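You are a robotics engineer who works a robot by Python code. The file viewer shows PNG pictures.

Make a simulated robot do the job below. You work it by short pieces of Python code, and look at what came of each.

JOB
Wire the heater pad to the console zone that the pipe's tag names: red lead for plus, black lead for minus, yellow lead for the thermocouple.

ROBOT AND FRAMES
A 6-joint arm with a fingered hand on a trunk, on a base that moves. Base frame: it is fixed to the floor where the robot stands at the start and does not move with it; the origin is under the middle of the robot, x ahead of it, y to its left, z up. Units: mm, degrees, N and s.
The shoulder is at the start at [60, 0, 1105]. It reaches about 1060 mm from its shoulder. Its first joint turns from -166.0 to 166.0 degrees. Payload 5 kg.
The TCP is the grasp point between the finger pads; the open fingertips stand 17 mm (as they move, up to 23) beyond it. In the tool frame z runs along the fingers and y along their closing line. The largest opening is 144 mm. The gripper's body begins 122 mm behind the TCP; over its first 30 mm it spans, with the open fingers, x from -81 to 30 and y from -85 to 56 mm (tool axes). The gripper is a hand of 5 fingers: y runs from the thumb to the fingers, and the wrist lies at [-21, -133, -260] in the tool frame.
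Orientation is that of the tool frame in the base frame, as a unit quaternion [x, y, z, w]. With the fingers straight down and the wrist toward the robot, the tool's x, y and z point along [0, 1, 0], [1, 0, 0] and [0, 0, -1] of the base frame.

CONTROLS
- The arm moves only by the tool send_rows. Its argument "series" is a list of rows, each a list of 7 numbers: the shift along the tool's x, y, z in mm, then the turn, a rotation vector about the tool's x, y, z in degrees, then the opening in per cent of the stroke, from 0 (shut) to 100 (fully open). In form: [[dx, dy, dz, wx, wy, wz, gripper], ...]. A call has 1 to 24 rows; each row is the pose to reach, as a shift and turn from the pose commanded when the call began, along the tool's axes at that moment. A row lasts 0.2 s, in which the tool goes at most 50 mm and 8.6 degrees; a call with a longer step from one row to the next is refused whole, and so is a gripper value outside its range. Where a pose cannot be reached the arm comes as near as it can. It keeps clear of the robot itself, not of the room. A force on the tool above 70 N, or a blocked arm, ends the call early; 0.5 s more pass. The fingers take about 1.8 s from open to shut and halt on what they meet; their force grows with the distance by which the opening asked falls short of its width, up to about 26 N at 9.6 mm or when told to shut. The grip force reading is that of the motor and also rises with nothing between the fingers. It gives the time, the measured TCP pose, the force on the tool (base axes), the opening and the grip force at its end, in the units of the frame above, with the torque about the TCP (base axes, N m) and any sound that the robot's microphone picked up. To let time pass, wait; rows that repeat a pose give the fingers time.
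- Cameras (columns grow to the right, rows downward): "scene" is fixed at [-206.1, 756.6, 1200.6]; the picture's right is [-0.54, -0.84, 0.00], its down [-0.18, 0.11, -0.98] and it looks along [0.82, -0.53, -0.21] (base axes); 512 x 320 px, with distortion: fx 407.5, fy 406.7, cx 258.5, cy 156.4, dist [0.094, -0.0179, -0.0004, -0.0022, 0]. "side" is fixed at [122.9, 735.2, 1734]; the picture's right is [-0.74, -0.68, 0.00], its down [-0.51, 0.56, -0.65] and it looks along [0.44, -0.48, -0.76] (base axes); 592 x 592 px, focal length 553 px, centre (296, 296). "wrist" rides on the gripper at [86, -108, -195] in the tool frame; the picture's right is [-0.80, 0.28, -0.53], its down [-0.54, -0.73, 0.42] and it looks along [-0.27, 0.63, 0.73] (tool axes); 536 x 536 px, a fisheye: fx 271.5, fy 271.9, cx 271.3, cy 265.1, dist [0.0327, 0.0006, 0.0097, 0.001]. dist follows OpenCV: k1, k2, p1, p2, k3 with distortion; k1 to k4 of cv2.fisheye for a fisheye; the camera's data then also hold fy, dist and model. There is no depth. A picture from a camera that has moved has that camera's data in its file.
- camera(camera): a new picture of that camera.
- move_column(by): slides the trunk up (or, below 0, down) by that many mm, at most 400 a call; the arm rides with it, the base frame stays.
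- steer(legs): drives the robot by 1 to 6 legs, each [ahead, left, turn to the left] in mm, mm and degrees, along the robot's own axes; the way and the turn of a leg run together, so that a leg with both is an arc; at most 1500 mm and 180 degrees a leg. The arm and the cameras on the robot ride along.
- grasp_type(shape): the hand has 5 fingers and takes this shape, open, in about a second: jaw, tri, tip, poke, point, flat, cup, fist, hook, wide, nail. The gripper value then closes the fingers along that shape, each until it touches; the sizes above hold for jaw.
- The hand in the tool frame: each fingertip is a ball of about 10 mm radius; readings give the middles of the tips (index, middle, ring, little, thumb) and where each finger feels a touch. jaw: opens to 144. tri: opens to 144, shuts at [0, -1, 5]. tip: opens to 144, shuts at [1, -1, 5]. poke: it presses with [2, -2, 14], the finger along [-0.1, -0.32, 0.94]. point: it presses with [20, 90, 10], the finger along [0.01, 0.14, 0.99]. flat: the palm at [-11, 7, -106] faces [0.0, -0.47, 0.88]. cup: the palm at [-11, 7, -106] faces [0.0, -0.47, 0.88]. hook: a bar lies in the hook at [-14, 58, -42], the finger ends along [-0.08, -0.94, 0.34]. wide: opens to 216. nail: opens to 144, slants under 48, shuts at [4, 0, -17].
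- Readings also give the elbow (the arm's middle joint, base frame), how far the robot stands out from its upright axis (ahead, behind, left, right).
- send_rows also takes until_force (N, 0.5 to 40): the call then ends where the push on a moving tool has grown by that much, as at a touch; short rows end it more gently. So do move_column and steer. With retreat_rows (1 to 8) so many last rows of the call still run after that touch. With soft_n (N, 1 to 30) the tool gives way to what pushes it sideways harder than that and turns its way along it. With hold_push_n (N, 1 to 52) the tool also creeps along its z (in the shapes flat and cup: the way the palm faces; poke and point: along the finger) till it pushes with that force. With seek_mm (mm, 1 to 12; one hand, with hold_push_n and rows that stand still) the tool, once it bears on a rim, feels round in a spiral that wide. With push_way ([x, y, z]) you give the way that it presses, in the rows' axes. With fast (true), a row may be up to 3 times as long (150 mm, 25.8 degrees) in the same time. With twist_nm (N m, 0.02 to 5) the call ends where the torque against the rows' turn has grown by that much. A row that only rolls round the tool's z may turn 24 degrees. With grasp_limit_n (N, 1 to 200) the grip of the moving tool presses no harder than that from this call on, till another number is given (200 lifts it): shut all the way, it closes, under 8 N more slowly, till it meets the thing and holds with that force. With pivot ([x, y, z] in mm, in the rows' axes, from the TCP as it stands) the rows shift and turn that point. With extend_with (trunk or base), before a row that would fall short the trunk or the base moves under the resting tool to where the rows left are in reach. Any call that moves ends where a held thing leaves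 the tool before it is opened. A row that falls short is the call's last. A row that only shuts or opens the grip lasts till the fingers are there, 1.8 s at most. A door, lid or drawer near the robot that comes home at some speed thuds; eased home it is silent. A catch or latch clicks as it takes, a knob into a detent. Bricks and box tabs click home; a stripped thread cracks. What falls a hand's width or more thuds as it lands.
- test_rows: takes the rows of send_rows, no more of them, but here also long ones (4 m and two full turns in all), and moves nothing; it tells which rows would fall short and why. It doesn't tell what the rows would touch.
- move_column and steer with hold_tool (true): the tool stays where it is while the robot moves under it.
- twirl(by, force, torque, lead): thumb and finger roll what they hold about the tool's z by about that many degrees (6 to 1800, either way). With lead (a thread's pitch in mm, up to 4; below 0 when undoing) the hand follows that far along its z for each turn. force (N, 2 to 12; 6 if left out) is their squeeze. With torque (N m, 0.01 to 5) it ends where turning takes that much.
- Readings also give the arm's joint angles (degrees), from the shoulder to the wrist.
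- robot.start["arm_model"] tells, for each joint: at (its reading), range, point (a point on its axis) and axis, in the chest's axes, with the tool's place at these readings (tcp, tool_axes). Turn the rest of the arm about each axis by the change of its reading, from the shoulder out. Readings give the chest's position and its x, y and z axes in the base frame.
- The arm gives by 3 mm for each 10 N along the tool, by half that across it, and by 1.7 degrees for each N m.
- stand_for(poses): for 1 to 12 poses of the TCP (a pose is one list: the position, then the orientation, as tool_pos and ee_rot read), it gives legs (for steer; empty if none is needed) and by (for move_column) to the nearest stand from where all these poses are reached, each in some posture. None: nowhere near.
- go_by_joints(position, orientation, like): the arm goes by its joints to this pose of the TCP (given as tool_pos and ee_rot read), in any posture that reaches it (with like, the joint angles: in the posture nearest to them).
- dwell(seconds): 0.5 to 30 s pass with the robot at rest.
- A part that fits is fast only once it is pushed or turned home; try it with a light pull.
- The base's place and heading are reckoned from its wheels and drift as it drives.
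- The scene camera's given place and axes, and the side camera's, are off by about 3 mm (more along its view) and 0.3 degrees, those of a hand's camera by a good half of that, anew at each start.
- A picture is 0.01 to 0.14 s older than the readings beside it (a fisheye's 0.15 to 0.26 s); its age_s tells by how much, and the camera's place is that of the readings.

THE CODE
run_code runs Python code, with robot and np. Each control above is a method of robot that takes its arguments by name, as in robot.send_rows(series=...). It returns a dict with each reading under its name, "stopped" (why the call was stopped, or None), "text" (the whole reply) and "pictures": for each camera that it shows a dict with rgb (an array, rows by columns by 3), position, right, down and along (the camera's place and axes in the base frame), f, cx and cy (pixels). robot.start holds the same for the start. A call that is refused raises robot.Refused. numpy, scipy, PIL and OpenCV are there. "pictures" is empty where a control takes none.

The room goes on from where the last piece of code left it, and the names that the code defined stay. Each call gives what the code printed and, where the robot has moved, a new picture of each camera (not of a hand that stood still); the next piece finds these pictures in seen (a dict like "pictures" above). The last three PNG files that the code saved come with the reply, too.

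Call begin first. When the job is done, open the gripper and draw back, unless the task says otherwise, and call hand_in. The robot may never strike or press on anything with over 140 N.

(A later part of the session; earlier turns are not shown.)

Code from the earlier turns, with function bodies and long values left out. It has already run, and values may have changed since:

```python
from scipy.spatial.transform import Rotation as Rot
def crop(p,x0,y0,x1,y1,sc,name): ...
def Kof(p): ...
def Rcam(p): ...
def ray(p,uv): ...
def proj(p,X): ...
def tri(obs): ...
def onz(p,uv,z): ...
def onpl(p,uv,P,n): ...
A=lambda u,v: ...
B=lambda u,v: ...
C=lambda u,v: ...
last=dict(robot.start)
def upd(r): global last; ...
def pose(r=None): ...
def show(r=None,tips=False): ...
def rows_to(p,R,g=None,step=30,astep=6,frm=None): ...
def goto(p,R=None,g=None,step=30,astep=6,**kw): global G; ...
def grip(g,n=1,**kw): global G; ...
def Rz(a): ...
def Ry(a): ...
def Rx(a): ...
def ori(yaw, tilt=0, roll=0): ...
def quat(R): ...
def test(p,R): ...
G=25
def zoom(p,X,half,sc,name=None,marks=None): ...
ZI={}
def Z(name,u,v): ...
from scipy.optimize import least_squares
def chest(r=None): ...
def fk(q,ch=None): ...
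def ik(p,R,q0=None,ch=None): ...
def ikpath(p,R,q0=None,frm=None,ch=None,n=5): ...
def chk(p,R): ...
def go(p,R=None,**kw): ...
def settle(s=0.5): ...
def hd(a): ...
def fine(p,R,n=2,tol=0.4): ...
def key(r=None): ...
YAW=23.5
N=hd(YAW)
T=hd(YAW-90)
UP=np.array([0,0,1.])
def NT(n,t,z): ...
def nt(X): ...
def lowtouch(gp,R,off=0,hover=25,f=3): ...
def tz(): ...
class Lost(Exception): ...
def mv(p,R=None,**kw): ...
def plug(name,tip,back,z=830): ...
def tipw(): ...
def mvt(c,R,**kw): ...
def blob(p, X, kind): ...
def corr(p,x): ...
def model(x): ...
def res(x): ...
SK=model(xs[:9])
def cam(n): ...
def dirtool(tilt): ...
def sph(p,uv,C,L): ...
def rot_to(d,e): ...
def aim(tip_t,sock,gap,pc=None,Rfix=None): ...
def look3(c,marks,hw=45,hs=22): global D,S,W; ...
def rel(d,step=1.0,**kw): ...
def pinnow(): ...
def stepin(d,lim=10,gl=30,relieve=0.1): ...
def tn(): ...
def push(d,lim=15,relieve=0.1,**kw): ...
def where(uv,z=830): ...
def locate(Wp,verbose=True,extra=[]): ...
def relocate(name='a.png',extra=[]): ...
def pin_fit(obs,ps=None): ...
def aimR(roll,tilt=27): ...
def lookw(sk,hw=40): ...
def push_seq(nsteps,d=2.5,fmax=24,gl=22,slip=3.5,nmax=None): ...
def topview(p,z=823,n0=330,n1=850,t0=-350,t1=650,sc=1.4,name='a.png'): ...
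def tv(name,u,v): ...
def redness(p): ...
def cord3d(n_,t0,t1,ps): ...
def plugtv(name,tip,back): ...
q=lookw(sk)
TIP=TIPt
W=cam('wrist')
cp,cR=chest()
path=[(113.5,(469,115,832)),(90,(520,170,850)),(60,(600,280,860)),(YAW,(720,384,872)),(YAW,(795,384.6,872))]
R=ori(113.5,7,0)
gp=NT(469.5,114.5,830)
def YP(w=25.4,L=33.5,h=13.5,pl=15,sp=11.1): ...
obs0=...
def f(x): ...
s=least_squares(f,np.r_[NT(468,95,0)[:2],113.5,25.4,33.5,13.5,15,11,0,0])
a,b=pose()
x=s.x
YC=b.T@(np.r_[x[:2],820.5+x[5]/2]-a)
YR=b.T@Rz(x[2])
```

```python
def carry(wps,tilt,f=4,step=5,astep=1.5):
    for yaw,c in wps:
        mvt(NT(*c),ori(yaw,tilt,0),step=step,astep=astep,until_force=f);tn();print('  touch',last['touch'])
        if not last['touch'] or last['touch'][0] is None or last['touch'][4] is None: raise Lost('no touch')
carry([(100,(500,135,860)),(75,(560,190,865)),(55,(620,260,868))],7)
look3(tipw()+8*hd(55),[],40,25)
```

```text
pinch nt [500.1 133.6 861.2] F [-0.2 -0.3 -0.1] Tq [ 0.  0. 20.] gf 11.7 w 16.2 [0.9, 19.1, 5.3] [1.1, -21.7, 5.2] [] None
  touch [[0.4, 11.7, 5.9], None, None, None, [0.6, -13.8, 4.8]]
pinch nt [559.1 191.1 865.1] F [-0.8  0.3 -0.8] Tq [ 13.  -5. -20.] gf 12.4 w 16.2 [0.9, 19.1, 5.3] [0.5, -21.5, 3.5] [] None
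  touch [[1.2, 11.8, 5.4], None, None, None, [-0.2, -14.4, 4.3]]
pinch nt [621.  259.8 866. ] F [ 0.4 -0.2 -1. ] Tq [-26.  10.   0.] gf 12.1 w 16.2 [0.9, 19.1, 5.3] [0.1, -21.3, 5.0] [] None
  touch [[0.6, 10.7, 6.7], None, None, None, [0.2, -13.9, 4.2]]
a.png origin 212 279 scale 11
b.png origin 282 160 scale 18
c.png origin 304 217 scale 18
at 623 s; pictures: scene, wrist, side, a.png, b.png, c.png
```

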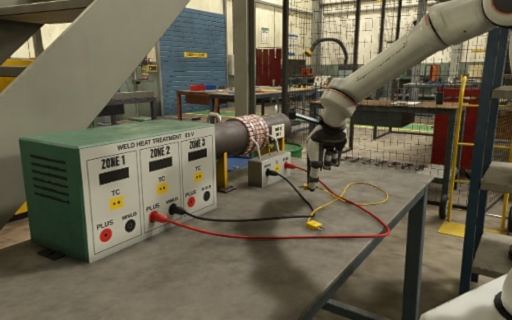

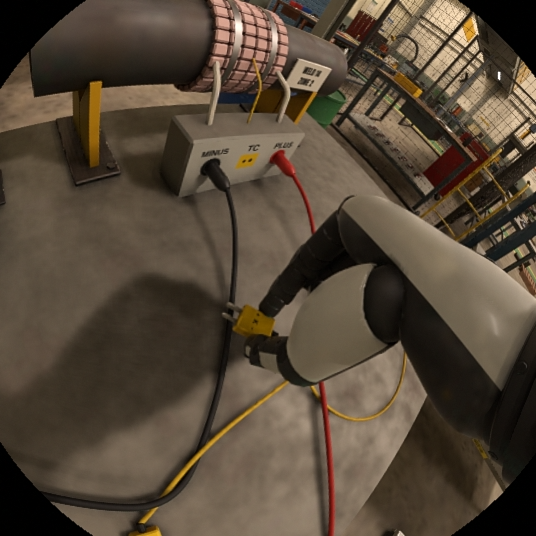

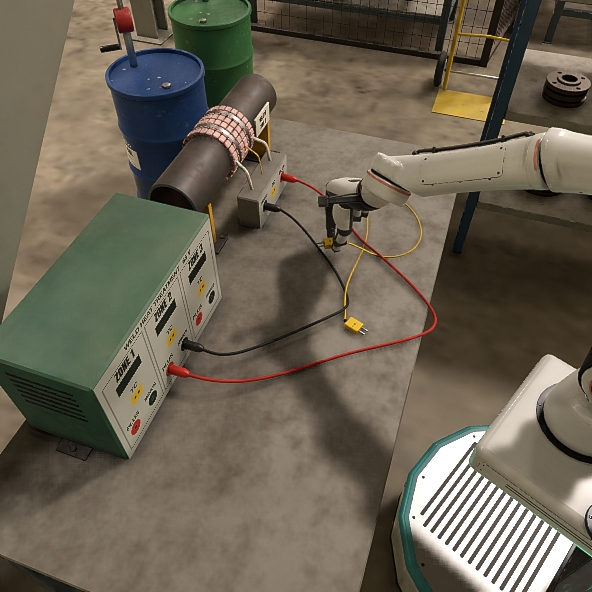

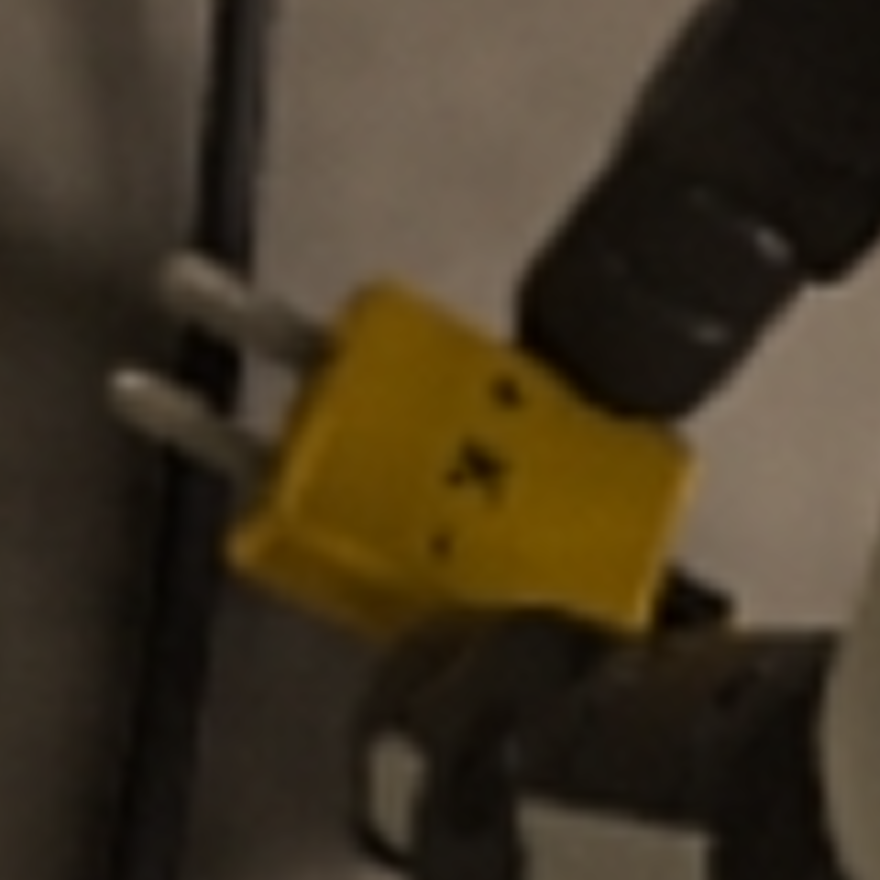

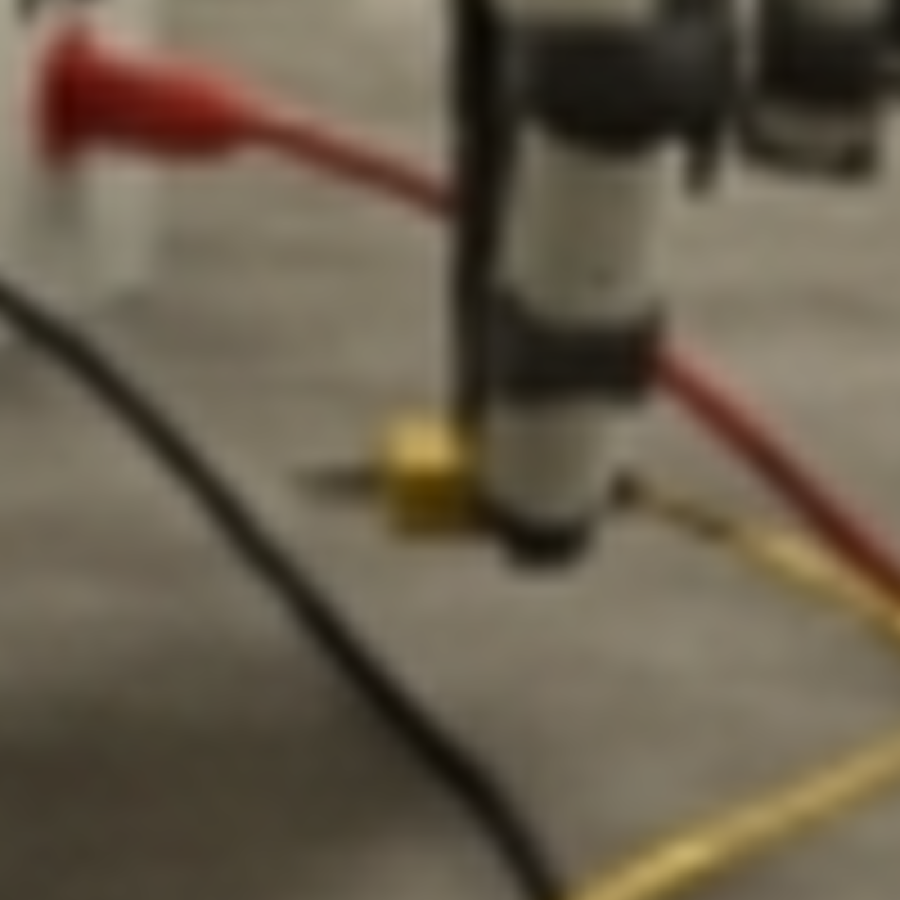

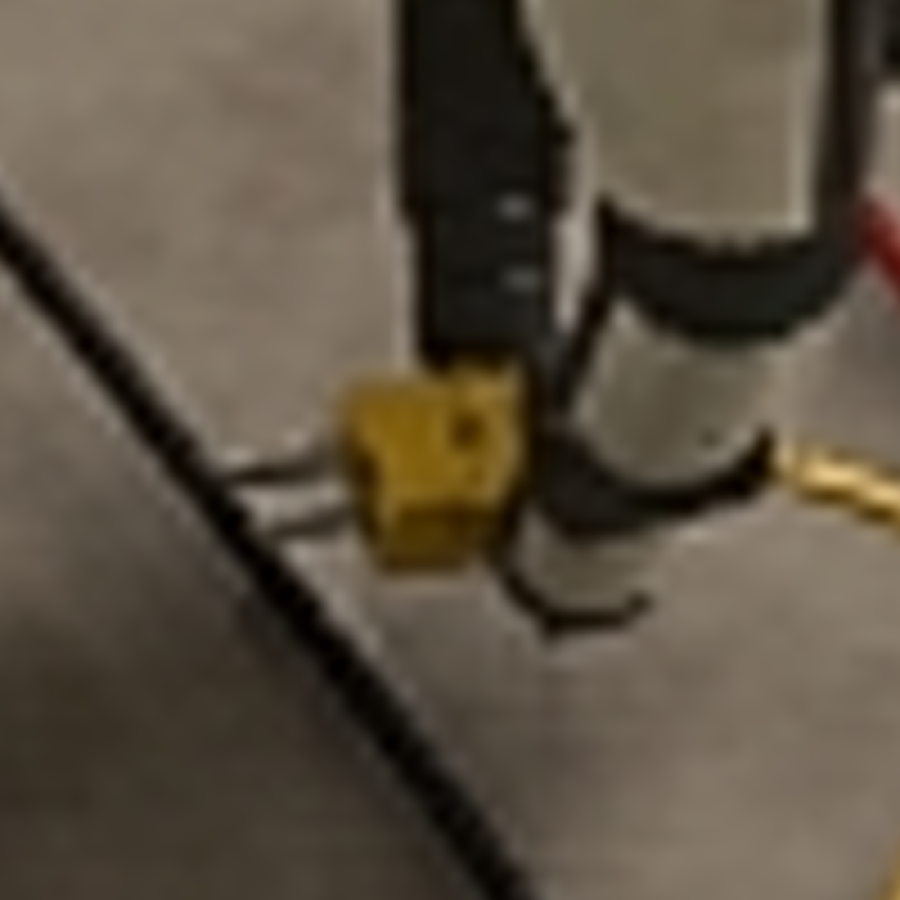

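```python
carry([(38,(690,345,870)),(YAW-1,(745,384.6,870))],7)
a,b=pose()
YD=dict(w=24.4,L=33,h=12.5,pl=15,sp=11)
sk=SK['bt']
R=ori(YAW-1.5,7,0);p=sk-27*N-R@YC
mv(p,R,step=3,until_force=3);fine(p,R);settle()
def looky(sk,hw=40,hs=25):
    global q
    a,b=pose();c=a+b@YC
    look3(c+5*N,[sk+5.5*T,sk-5.5*T],hw,hs)
looky(sk);tn()
```

```text
pinch nt [689.9 346.1 869.2] F [-0.3  0.3 -1.3] Tq [-11.  50.   0.] gf 12.3 w 16.7 [0.9, 18.5, 5.9] [0.9, -22.0, 4.6] [] None
  touch [[0.7, 11.5, 6.4], None, None, None, [-0.2, -14.3, 5.4]]
pinch nt [745.2 385.9 872.5] F [-0.   0.8  0.3] Tq [ 18.   8. -10.] gf 12.1 w 16.7 [0.9, 18.5, 5.9] [0.4, -22.5, 4.9] [] None
  touch [[0.8, 11.2, 6.0], None, None, None, [-0.2, -13.5, 5.2]]
a.png origin 194 272 scale 11
b.png origin 256 144 scale 18
c.png origin 256 168 scale 18
pinch nt [763.9 382.9 870.1] F [-0.  -0.2  0.6] Tq [  3. -31.   0.] gf 11.9 w 16.7 [0.9, 18.5, 5.9] [0.4, -22.5, 4.9] [] None
at 635 s; pictures: scene, wrist, side, a.png, b.png, c.png
```

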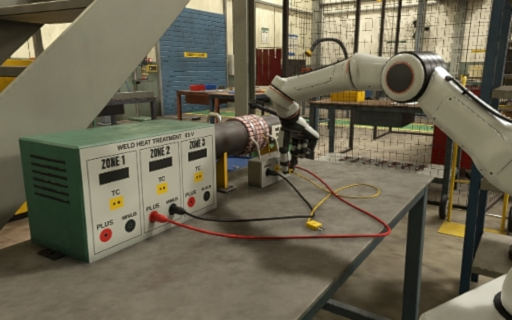

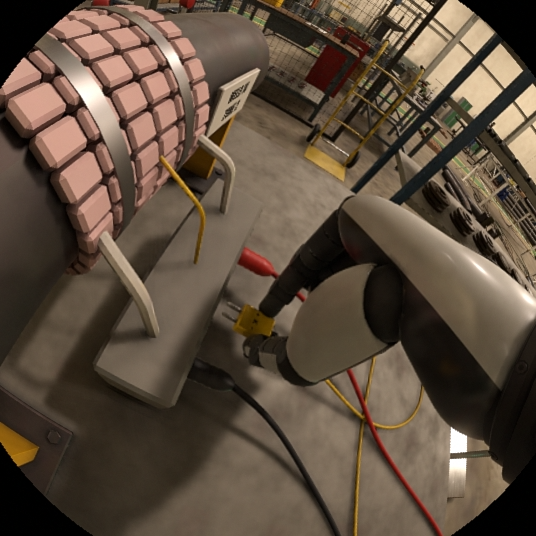

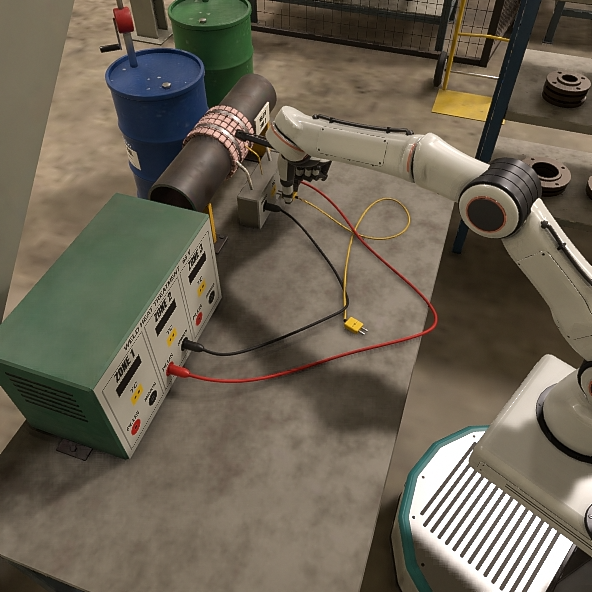

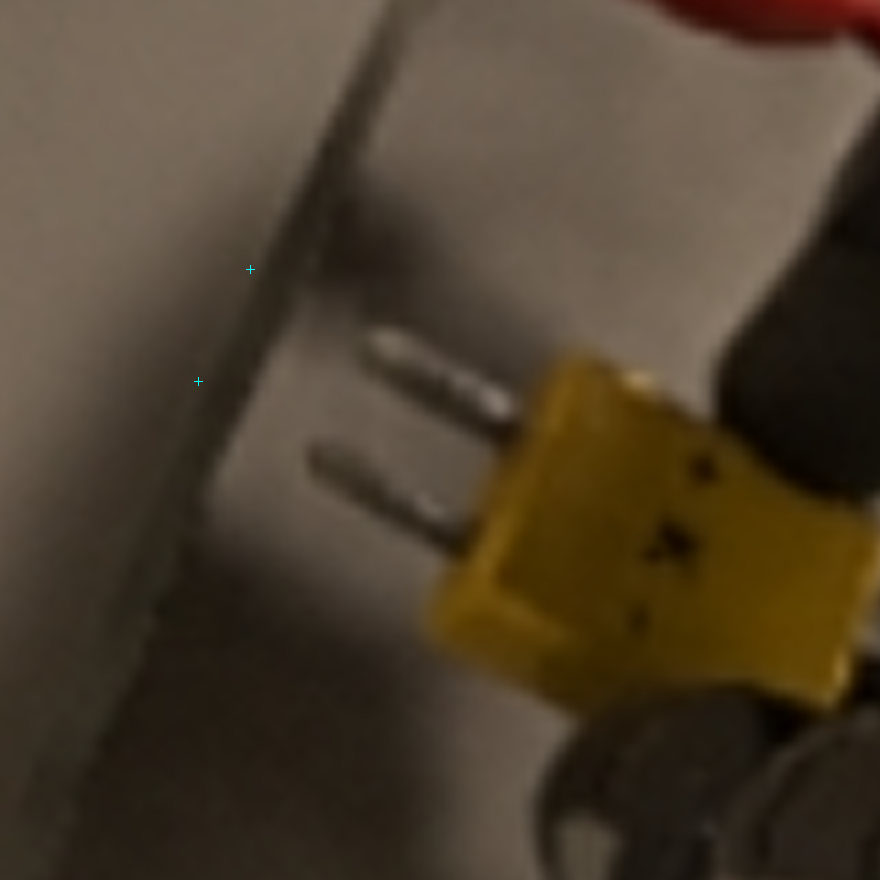

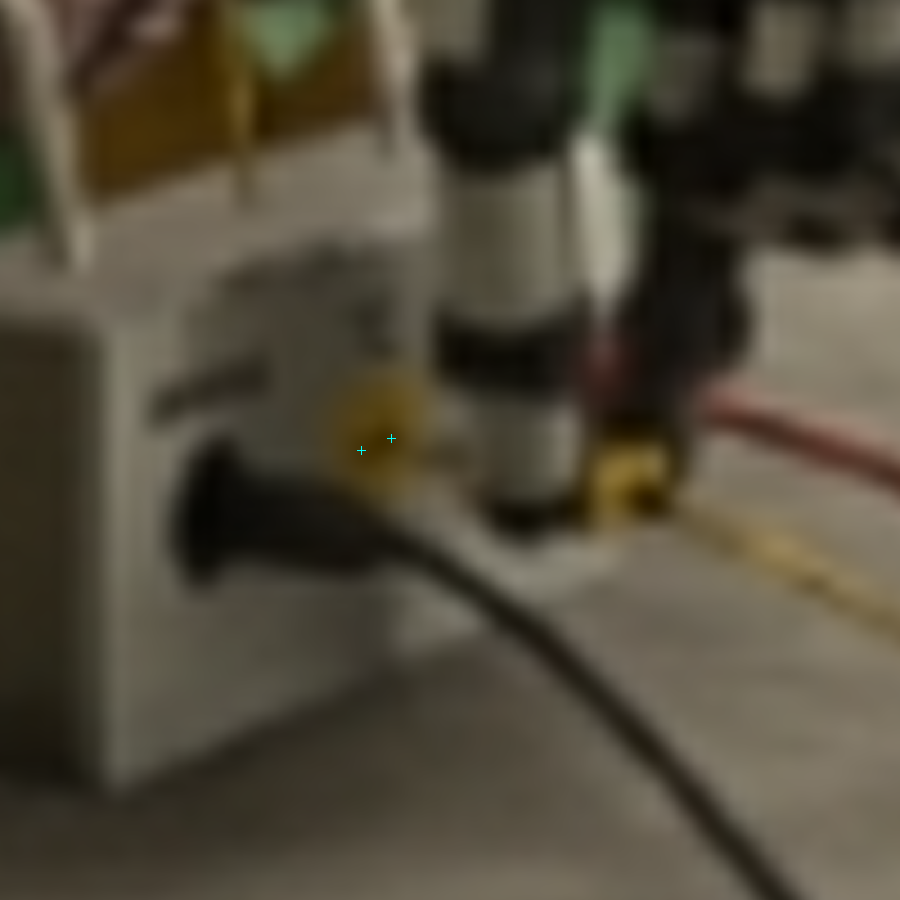

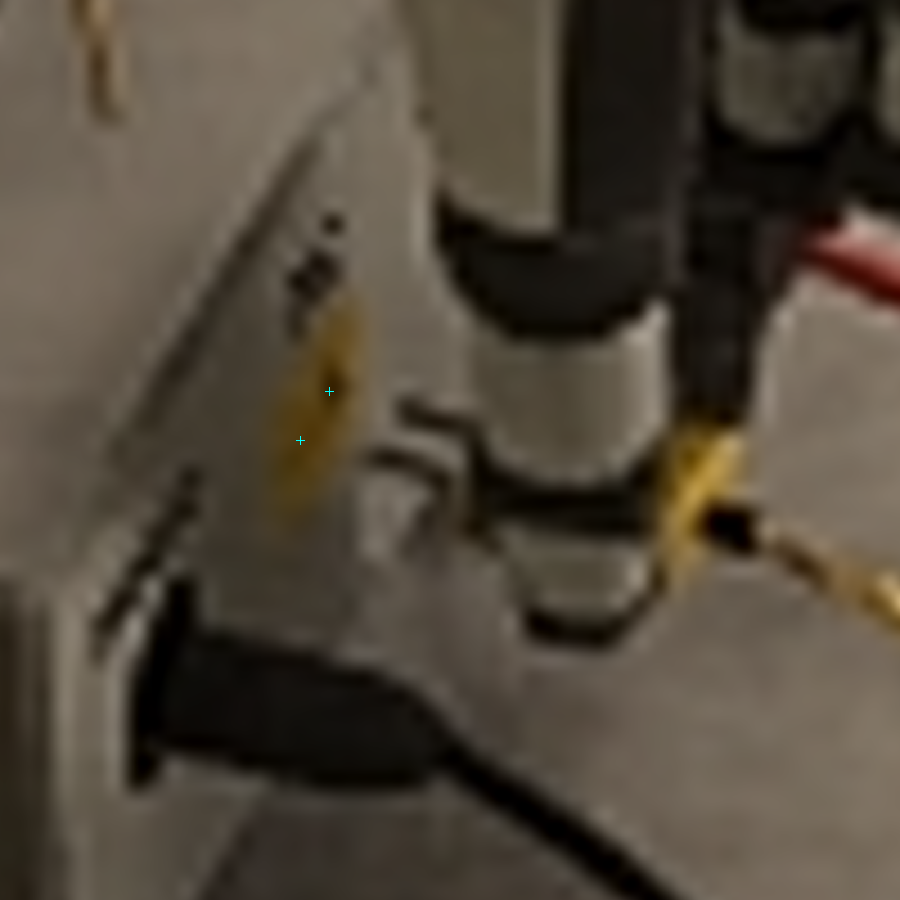

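```python
def yfit(obs,ps=None,free=1.2,prior=None):
    M=YP(**YD);M['kc']=(-13,0,YD['h']/2);M['sr']=(-YD['L']-7.5,0,0)
    a,b=ps or pose()
    def f(x):
        Rt=Rot.from_rotvec(x[3:6],degrees=True).as_matrix()@YR;ct=YC+x[:3];o=[]
        for nme,k,u,v in obs:
            p,uv=Z(nme,u,v);X=a+b@(ct+Rt@np.array(M[k],float))
            if nme!='a.png': X=X+x[6:9]
            o+=list((proj(p,X)-uv)/(0.5 if nme=='a.png' else 0.3))
        # pinch point stays where it was on the plug
        g=YR.T@(TIP-YC);o+=list((ct+Rt@g-TIP)/0.8)
        return np.r_[o,x[3:6]/8,x[6:9]/free]
    s=least_squares(f,np.zeros(9));x=s.x
    Rt=Rot.from_rotvec(x[3:6],degrees=True).as_matrix()@YR;ct=YC+x[:3]
    Rw_=b@Rt;c=a+b@ct+x[6:9];d=Rw_[:,0]
    print('res',np.round(s.fun[:2*len(obs)],1));print('shift',x[:3],'rot',x[3:6],'hand off nt',nt(x[6:9]))
    print('tips mid nt',nt(c+15*d),'yaw',np.degrees(np.arctan2(d[1],d[0])).round(1),'pitch',np.degrees(np.arcsin(d[2])).round(1),'roll(left up)',np.degrees(np.arcsin(Rw_[2,1])).round(1))
    return ct,Rt,x[6:9]
# reference marks with the on-table pose
a,b=pose();M=YP(**YD)
for nme in ('a.png','c.png','b.png'):
    p,x0,y0,sc=ZI[nme]
    print(nme,{k:np.round((proj(p,a+b@(YC+YR@np.array(M[k])))-[x0,y0])*sc+(sc-1)/2).tolist() for k in M})
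ct,Rt,off=yfit([('a.png','tfr',578,348),('a.png','tfl',478,590),('a.png','bfl',424,622),('a.png','tbl',832,716),('a.png','pr',362,337),('a.png','pl',308,450),
  ('c.png','pr',396,406),('c.png','pl',364,455),('c.png','sr',757,535),('b.png','sr',668,502)])
```

```text
a.png {'tfr': [581.0, 324.0], 'tfl': [481.0, 584.0], 'tbr': [932.0, 500.0], 'tbl': [855.0, 760.0], 'bfl': [430.0, 630.0], 'bfr': [527.0, 380.0], 'bbl': [789.0, 798.0], 'pr': [363.0, 337.0], 'pl': [314.0, 452.0]}
c.png {'tfr': [517.0, 368.0], 'tfl': [456.0, 476.0], 'tbr': [745.0, 418.0], 'tbl': [687.0, 527.0], 'bfl': [457.0, 548.0], 'bfr': [518.0, 440.0], 'bbl': [686.0, 600.0], 'pr': [398.0, 411.0], 'pl': [370.0, 459.0]}
b.png {'tfr': [523.0, 417.0], 'tfl': [458.0, 443.0], 'tbr': [677.0, 440.0], 'tbl': [613.0, 467.0], 'bfl': [457.0, 508.0], 'bfr': [522.0, 481.0], 'bbl': [612.0, 532.0], 'pr': [436.0, 445.0], 'pl': [406.0, 457.0]}
res [-1.3 -4.7  0.5 -2.1 -0.3  1.1  2.9  6.6 -1.5 -0.3  0.1 -0.3 -1.3  1.  -0.3  0.5  0.8 -1.2  1.5 -0.1]
shift [0.5 0.2 0.8] rot [ 2.4  2.1 -0.7] hand off nt [ 0.6 -0.2  0.1]
tips mid nt [800.5 383.4 865.4] yaw 24.5 pitch 2.3 roll(left up) 2.2
at 635 s; pictures: none, as the robot has not moved
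```

```python
mk=[SK[k]-s_*N for k in ('bm','bp') for s_ in (5,15,25,35,45)]+[sk+5.5*T,sk-5.5*T]
zoom(W,sk-20*N,90,6,'a.png',mk)
zoom(W,SK['bm']-22*N,30,15,'b.png',mk)
zoom(W,SK['bp']-22*N,30,15,'c.png',mk)
a,b=pose();print(nt(a+b@(YC+15*YR[:,0])))
```

```text
a.png origin 144 221 scale 6
b.png origin 181 345 scale 15
c.png origin 226 232 scale 15
[799.4 383.6 865.4]
at 635 s; pictures: a.png, b.png, c.png
```

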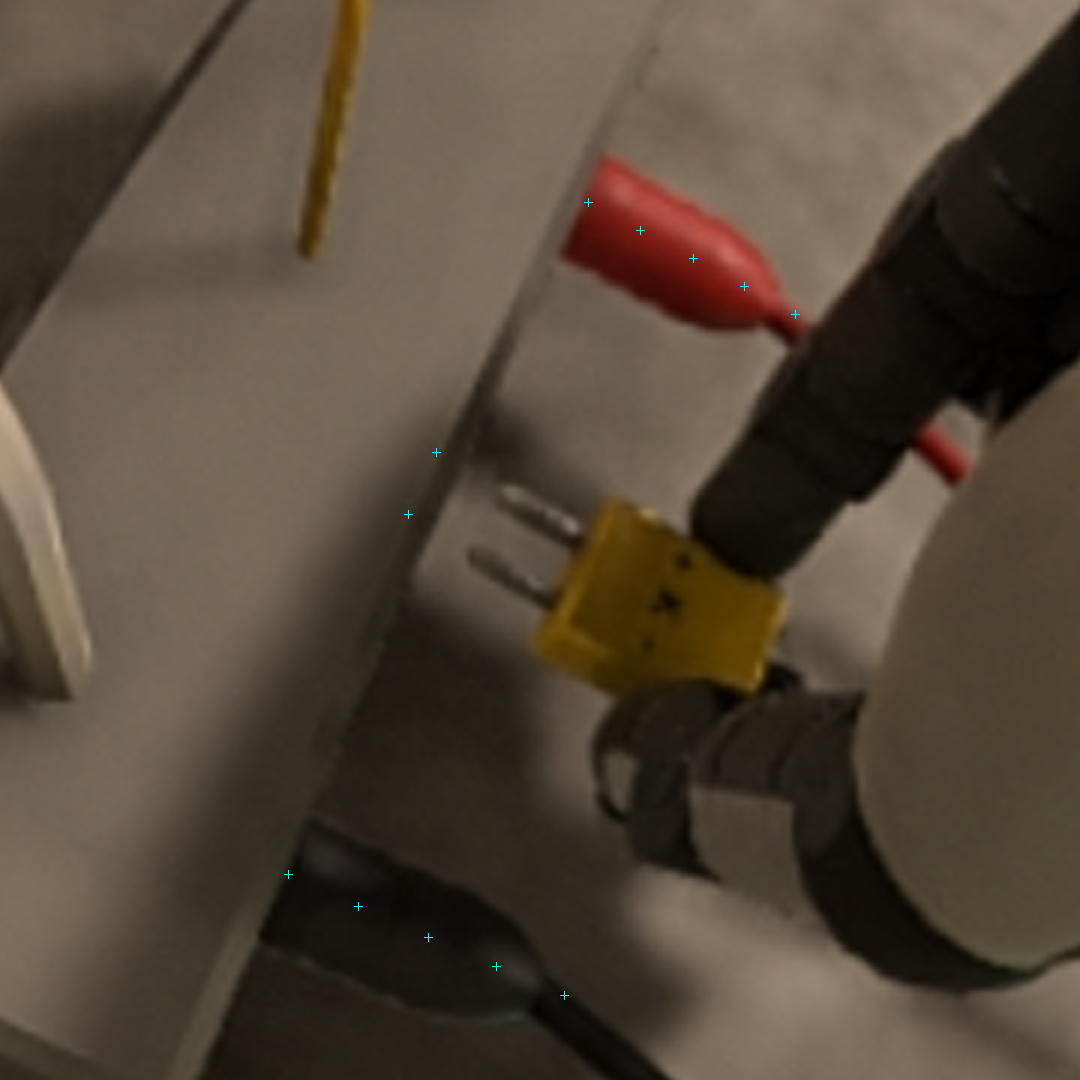

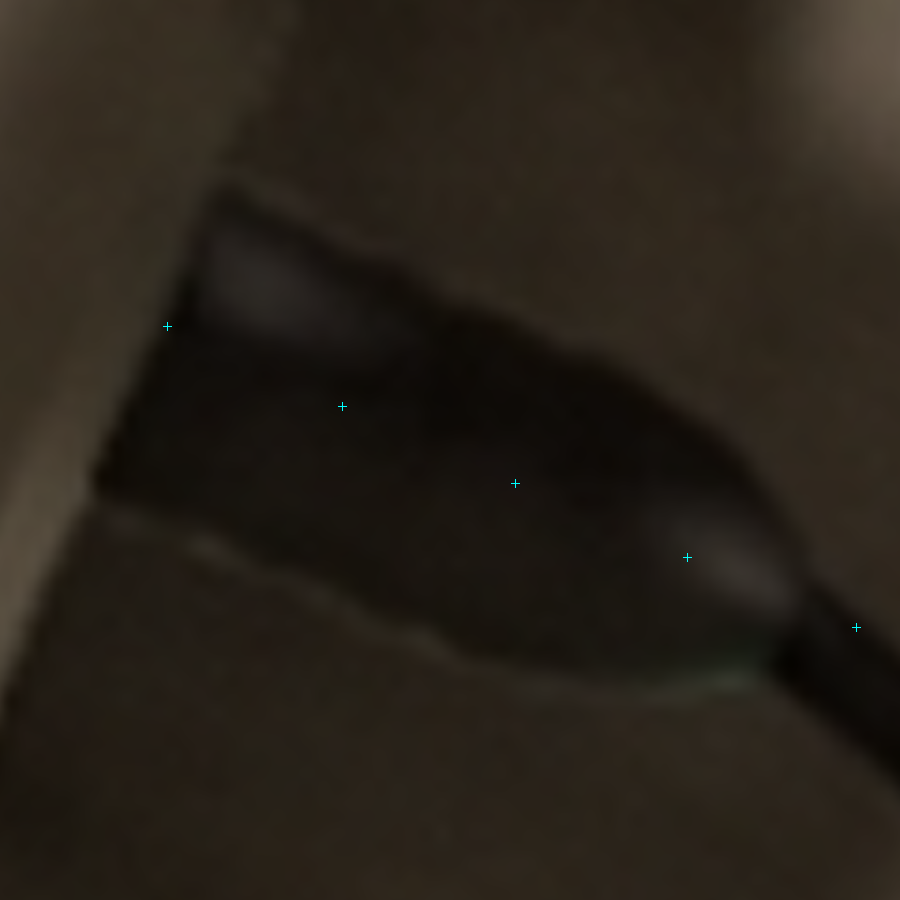

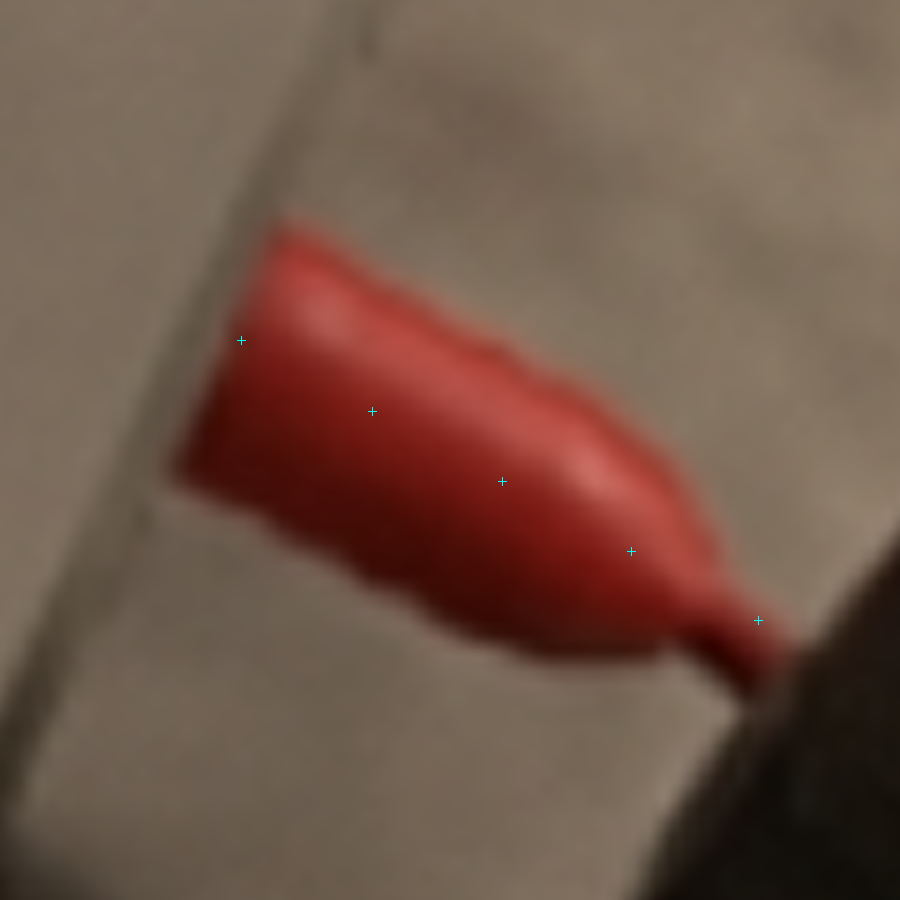

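```python
YC2,YR2=ct,Rt
a,b=pose();tipm=YC2+15*YR2[:,0];tw=a+b@tipm
R=Rz(-0.8)@Rot.from_rotvec(-T*1.5,degrees=True).as_matrix()@b
d=R@YR2[:,0];print('pitch',np.degrees(np.arcsin(d[2])),'yaw',np.degrees(np.arctan2(d[1],d[0])))
p=tw+0.3*T+3*N-R@tipm
mv(p,R,step=1,astep=0.5);settle();tn()
rel(13*N,step=0.6,until_force=2.2);tn()
a,b=pose();print('tips',nt(a+b@tipm))
looky(sk)
```

```text
pitch 0.7617376632261554 yaw 23.74529453887652
pinch nt [768.5 383.1 871.2] F [-0.3 -0.8 -0.2] Tq [35. -6.  0.] gf 12.3 w 16.7 [0.9, 18.5, 5.9] [0.4, -22.5, 4.9] [] None
STOPPED stopped in row 20: the force on the tool changed by as much as was asked; the commanded pose now lies on the row's line, as far along as the tool got
pinch nt [776.5 383.  870.4] F [-1.6 -0.1 -0.4] Tq [-26.  10. -10.] gf 11.5 w 17.5 [0.9, 18.5, 5.9] [1.4, -21.4, 4.1] [] stopped in row 20: the force on the tool changed by as much as was asked; the commanded pose now lies on the row's line, as far along as the tool got
tips [812.5 384.3 864.7]
a.png origin 195 273 scale 11
b.png origin 253 144 scale 18
c.png origin 251 166 scale 18
at 641 s; pictures: scene, wrist, side, a.png, b.png, c.png
```

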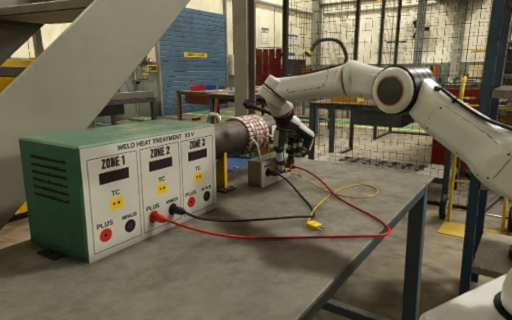

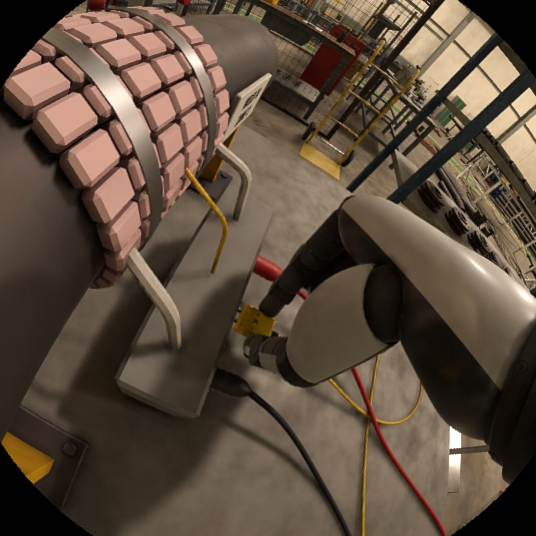

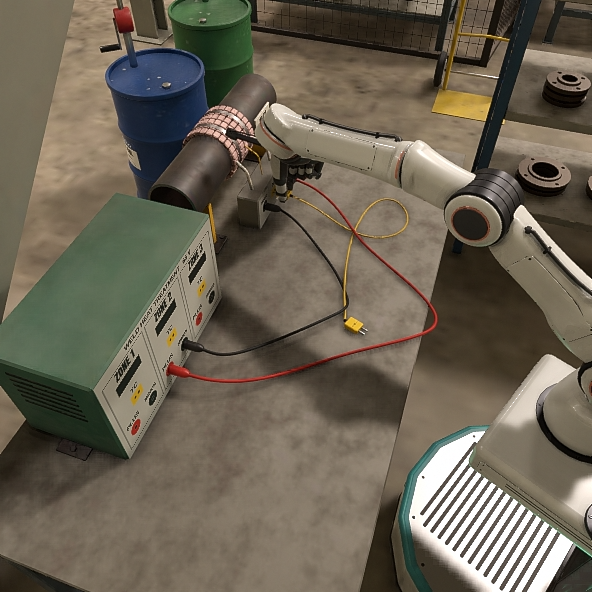

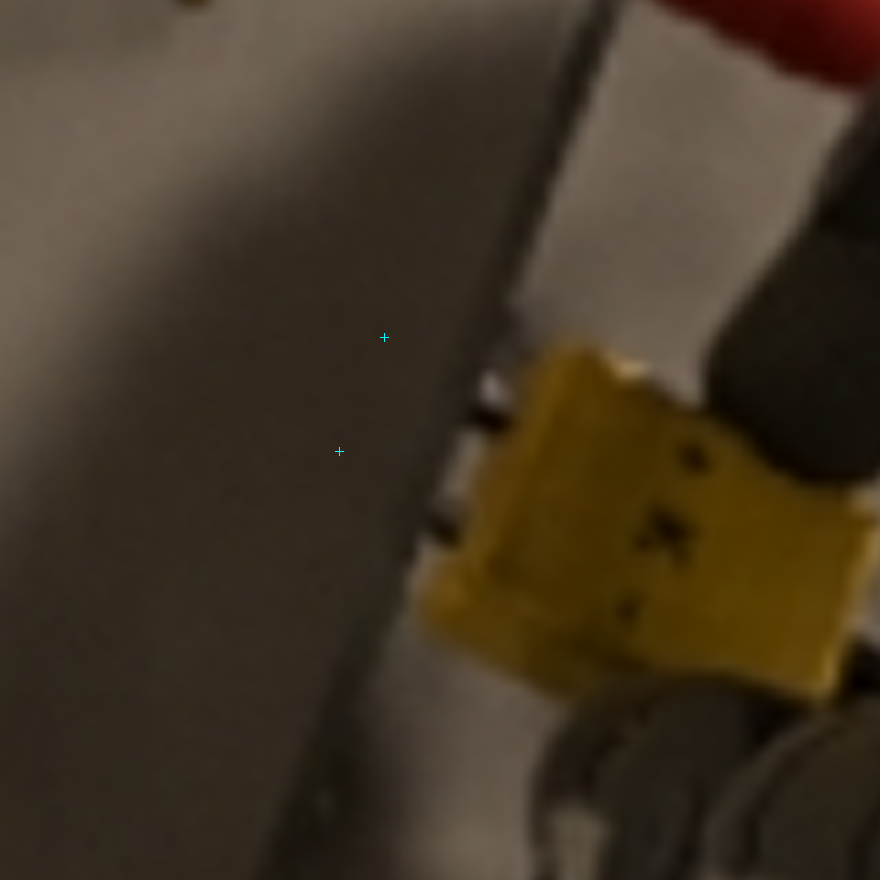

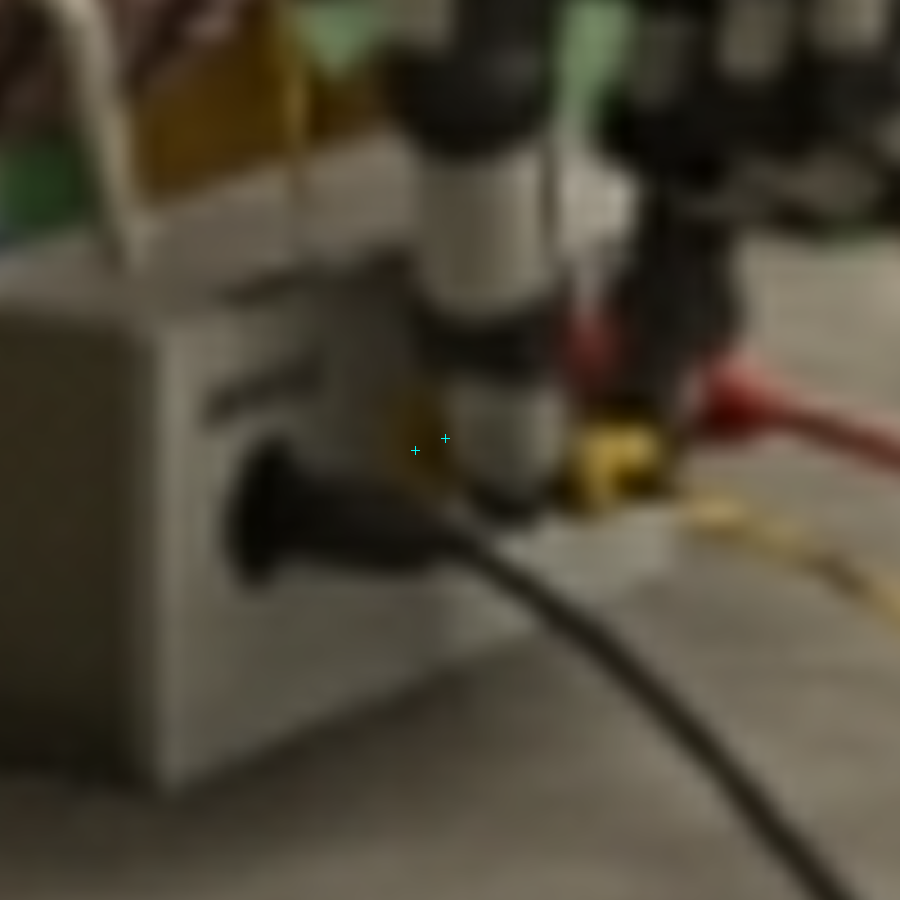

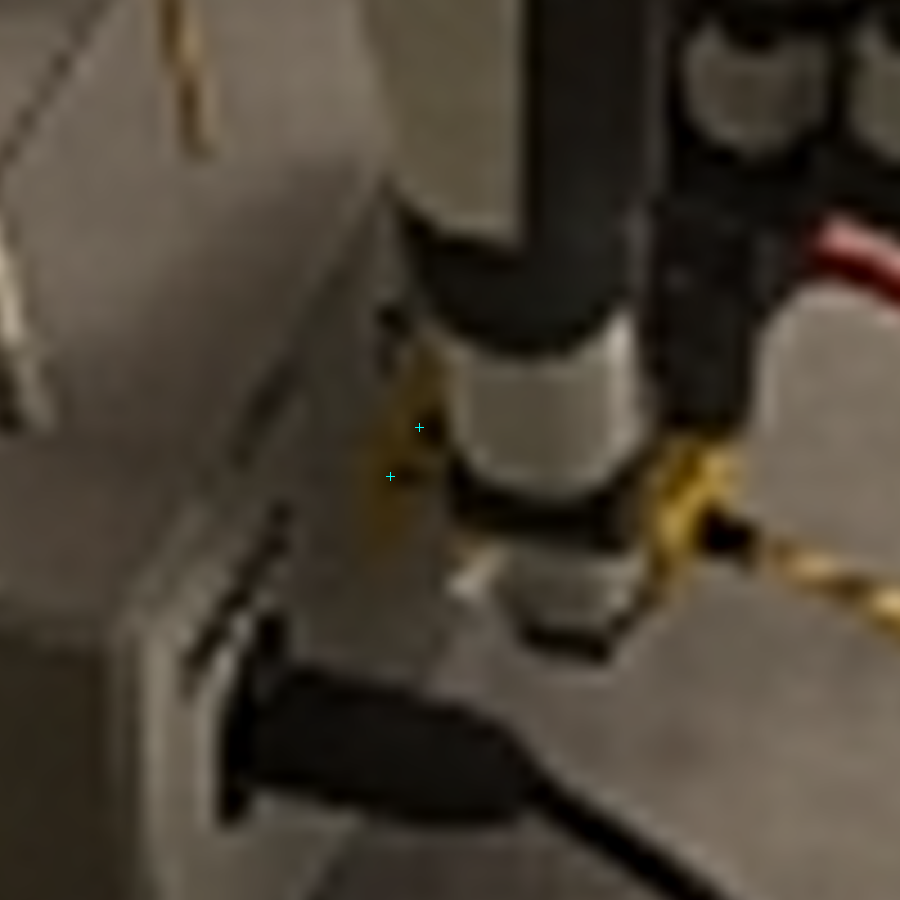

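```python
def ytip():
    a,b=pose();return nt(a+b@tipm)
for i in range(3):
    push(1.5,lim=5,grasp_limit_n=18);settle();print('   tips',ytip(),last['touch'],[l for l in last['text'].split('\n') if 'mean' in l])
    if np.array(last['wrist_force'])@N<-7: break
looky(sk)
```

```text
pinch nt [778.9 384.2 871. ] F [-1.9  0.3 -0.6] Tq [ -1. -22.  10.] gf 18.1 w 18.6 [0.9, 18.5, 5.9] [-0.4, -21.9, 3.2] [] None
   tips [814.9 385.4 865.4] [[1.3, 11.2, 6.5], None, None, None, [-0.1, -14.2, 4.0]] ['mean force: [-2.12, -1.01, 0.17]']
pinch nt [780.1 384.5 870.9] F [-2.6 -0.5  0.9] Tq [ 25. -33.  10.] gf 17.8 w 18.6 [0.9, 18.5, 5.9] [-0.4, -21.9, 3.2] [] None
   tips [816.2 385.8 865.2] [[0.4, 11.6, 5.4], None, None, None, [-0.1, -13.9, 4.0]] ['mean force: [-3.03, -0.93, -0.4]']
pinch nt [779.5 384.8 871. ] F [-3.4  0.9 -0.5] Tq [ 12. -28. -10.] gf 18.3 w 18.6 [0.9, 18.5, 5.9] [-0.4, -21.9, 3.2] [] None
   tips [815.6 386.2 865.2] [[1.3, 11.1, 5.9], None, None, None, [-0.3, -13.8, 4.5]] ['mean force: [-2.23, -1.5, -0.18]']
a.png origin 196 271 scale 11
b.png origin 253 143 scale 18
c.png origin 250 166 scale 18
at 644 s; pictures: scene, wrist, side, a.png, b.png, c.png
```

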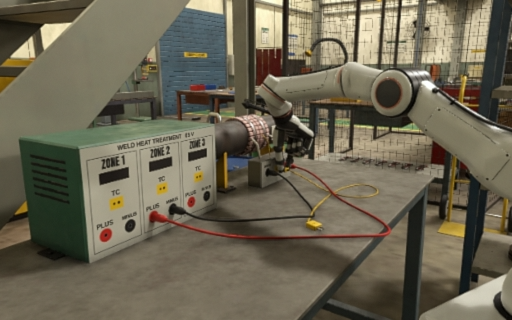

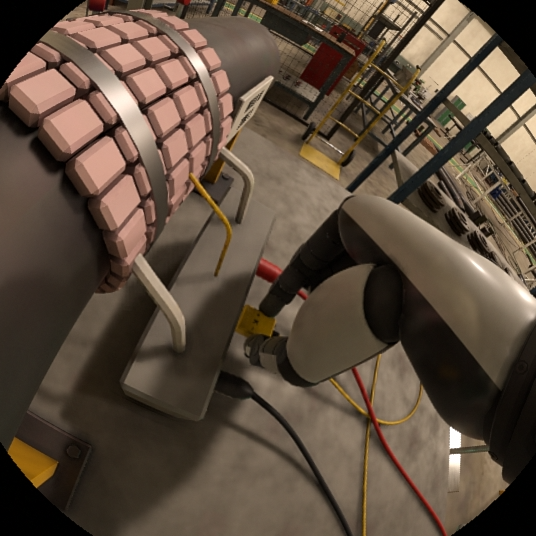

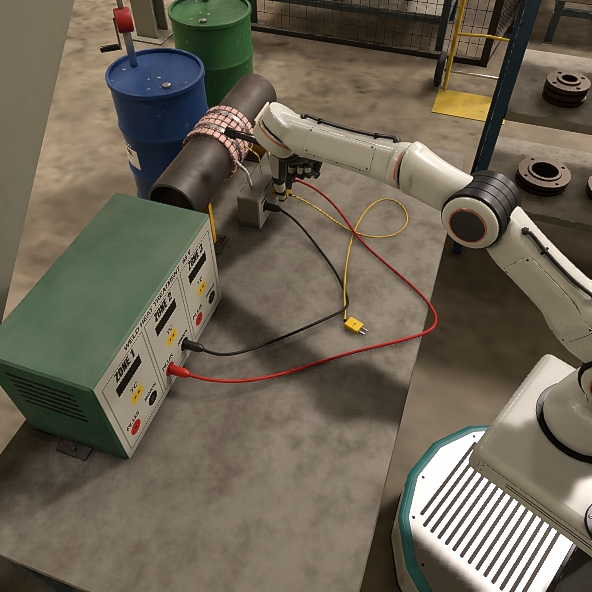

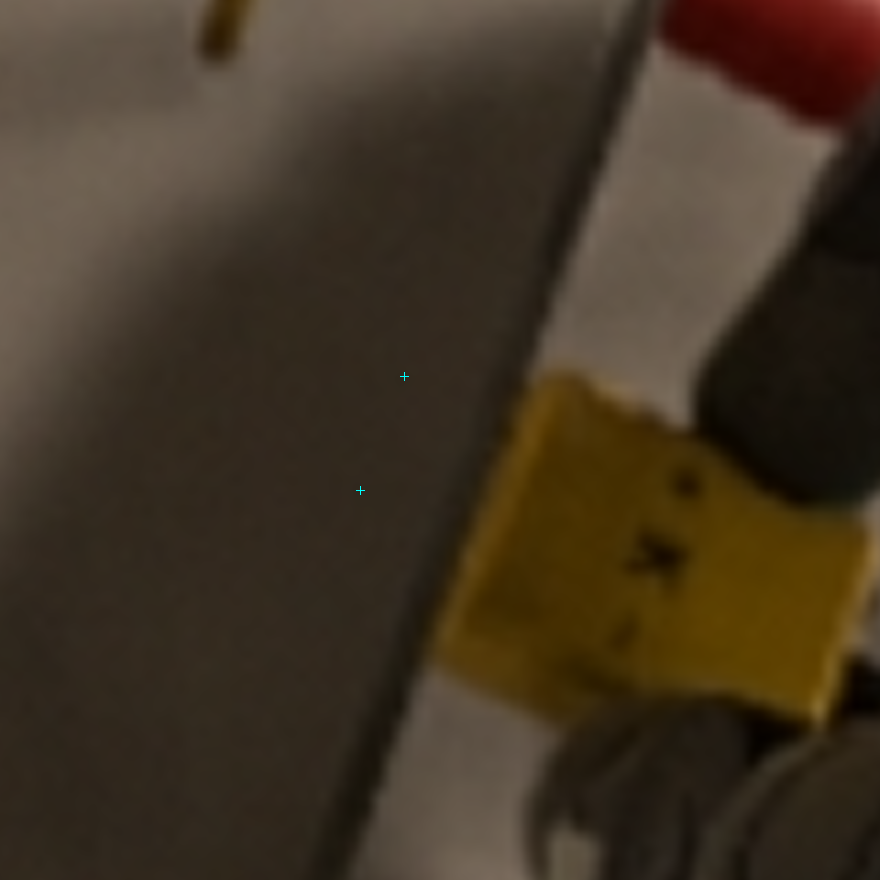

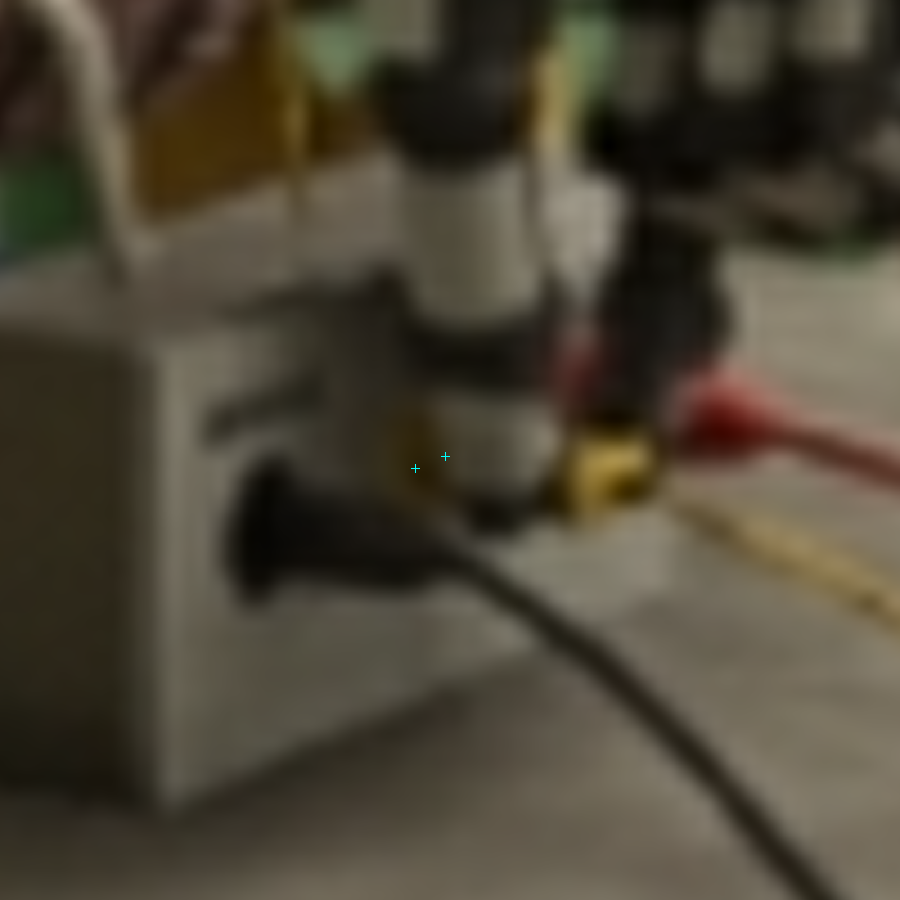

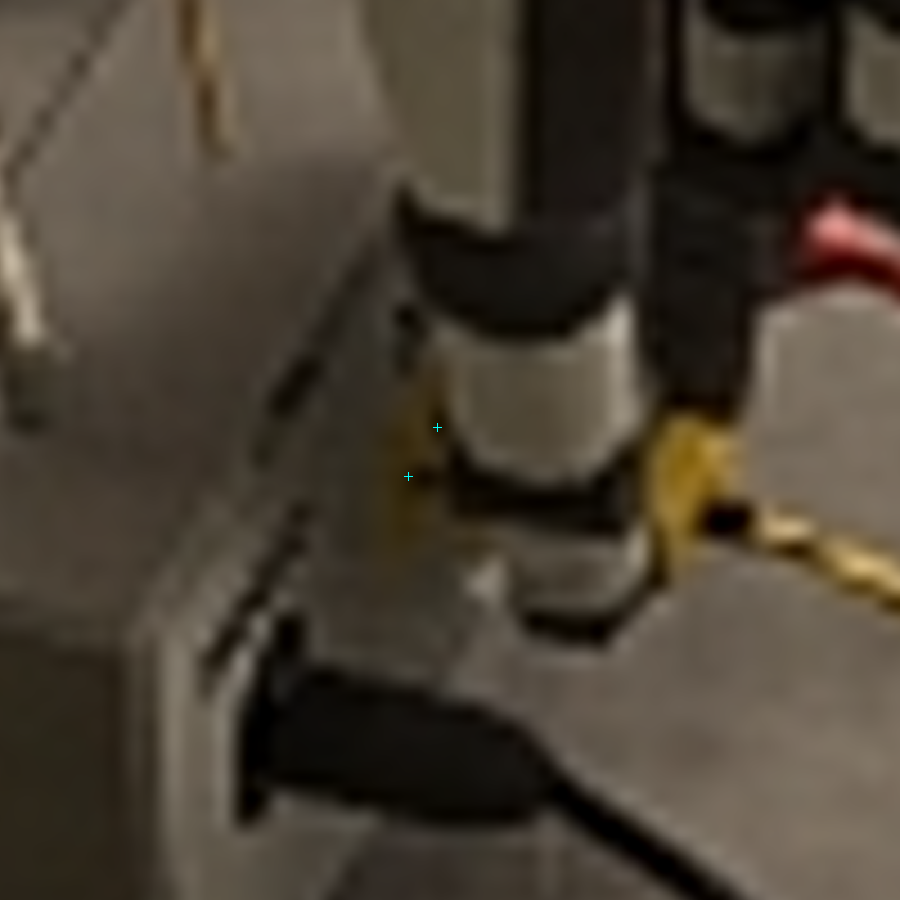

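```python
def shift(dw,n=None,**kw):
    a,b=pose();dw=np.array(dw,float);n=n or max(1,int(np.ceil(np.linalg.norm(dw)/0.8)))
    rows=[[float(x) for x in b.T@dw*(i+1)/n]+[0.,0.,0.,float(G)] for i in range(n)]
    return upd(robot.send_rows(series=rows,**kw))
def heard(): return [l for l in last['text'].split('\n') if 'heard' in l]
def meanF():
    settle()
    l=[l for l in last['text'].split('\n') if 'mean force' in l][0]
    return np.array(eval(l.split(':')[1]))
H=[]
for i in range(8):
    shift(1.6*N+(-0.4*T if i<2 else 0),until_force=6,grasp_limit_n=20);h=heard();F=meanF();h+=heard()
    print('tips',ytip(),'F',nt(F),last['touch'],h)
    if h or F@N<-13 or ytip()[0]>828: break
looky(sk)
```

```text
tips [818.9 384.9 865.9] F [-3.7  0.8 -0.1] [[1.3, 11.8, 6.0], None, None, None, [-0.6, -13.0, 3.9]] []
tips [819.7 384.8 865.4] F [-5.7  0.7  0.2] [[2.1, 11.7, 5.2], None, None, None, [-0.3, -12.9, 4.2]] []
tips [821.1 384.  865.8] F [-9.1  0.8 -0. ] [[0.7, 11.4, 5.9], None, None, None, [0.3, -13.7, 3.4]] []
tips [820.6 385.6 865.2] F [-10.    0.4   0.5] [[1.1, 12.0, 6.0], None, None, None, [-0.3, -13.0, 3.8]] []
tips [824.5 386.1 865.9] F [-8.7  1.   0.7] [[1.0, 11.7, 6.0], None, None, None, [0.3, -12.4, 3.7]] []
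tips [826. 385. 866.] F [-9.1  0.7  0.4] [[0.5, 12.1, 6.3], None, None, None, [0.6, -12.2, 3.7]] ['heard: snap']
a.png origin 195 270 scale 11
b.png origin 250 143 scale 18
c.png origin 246 165 scale 18
at 652 s; pictures: scene, wrist, side, a.png, b.png, c.png
```

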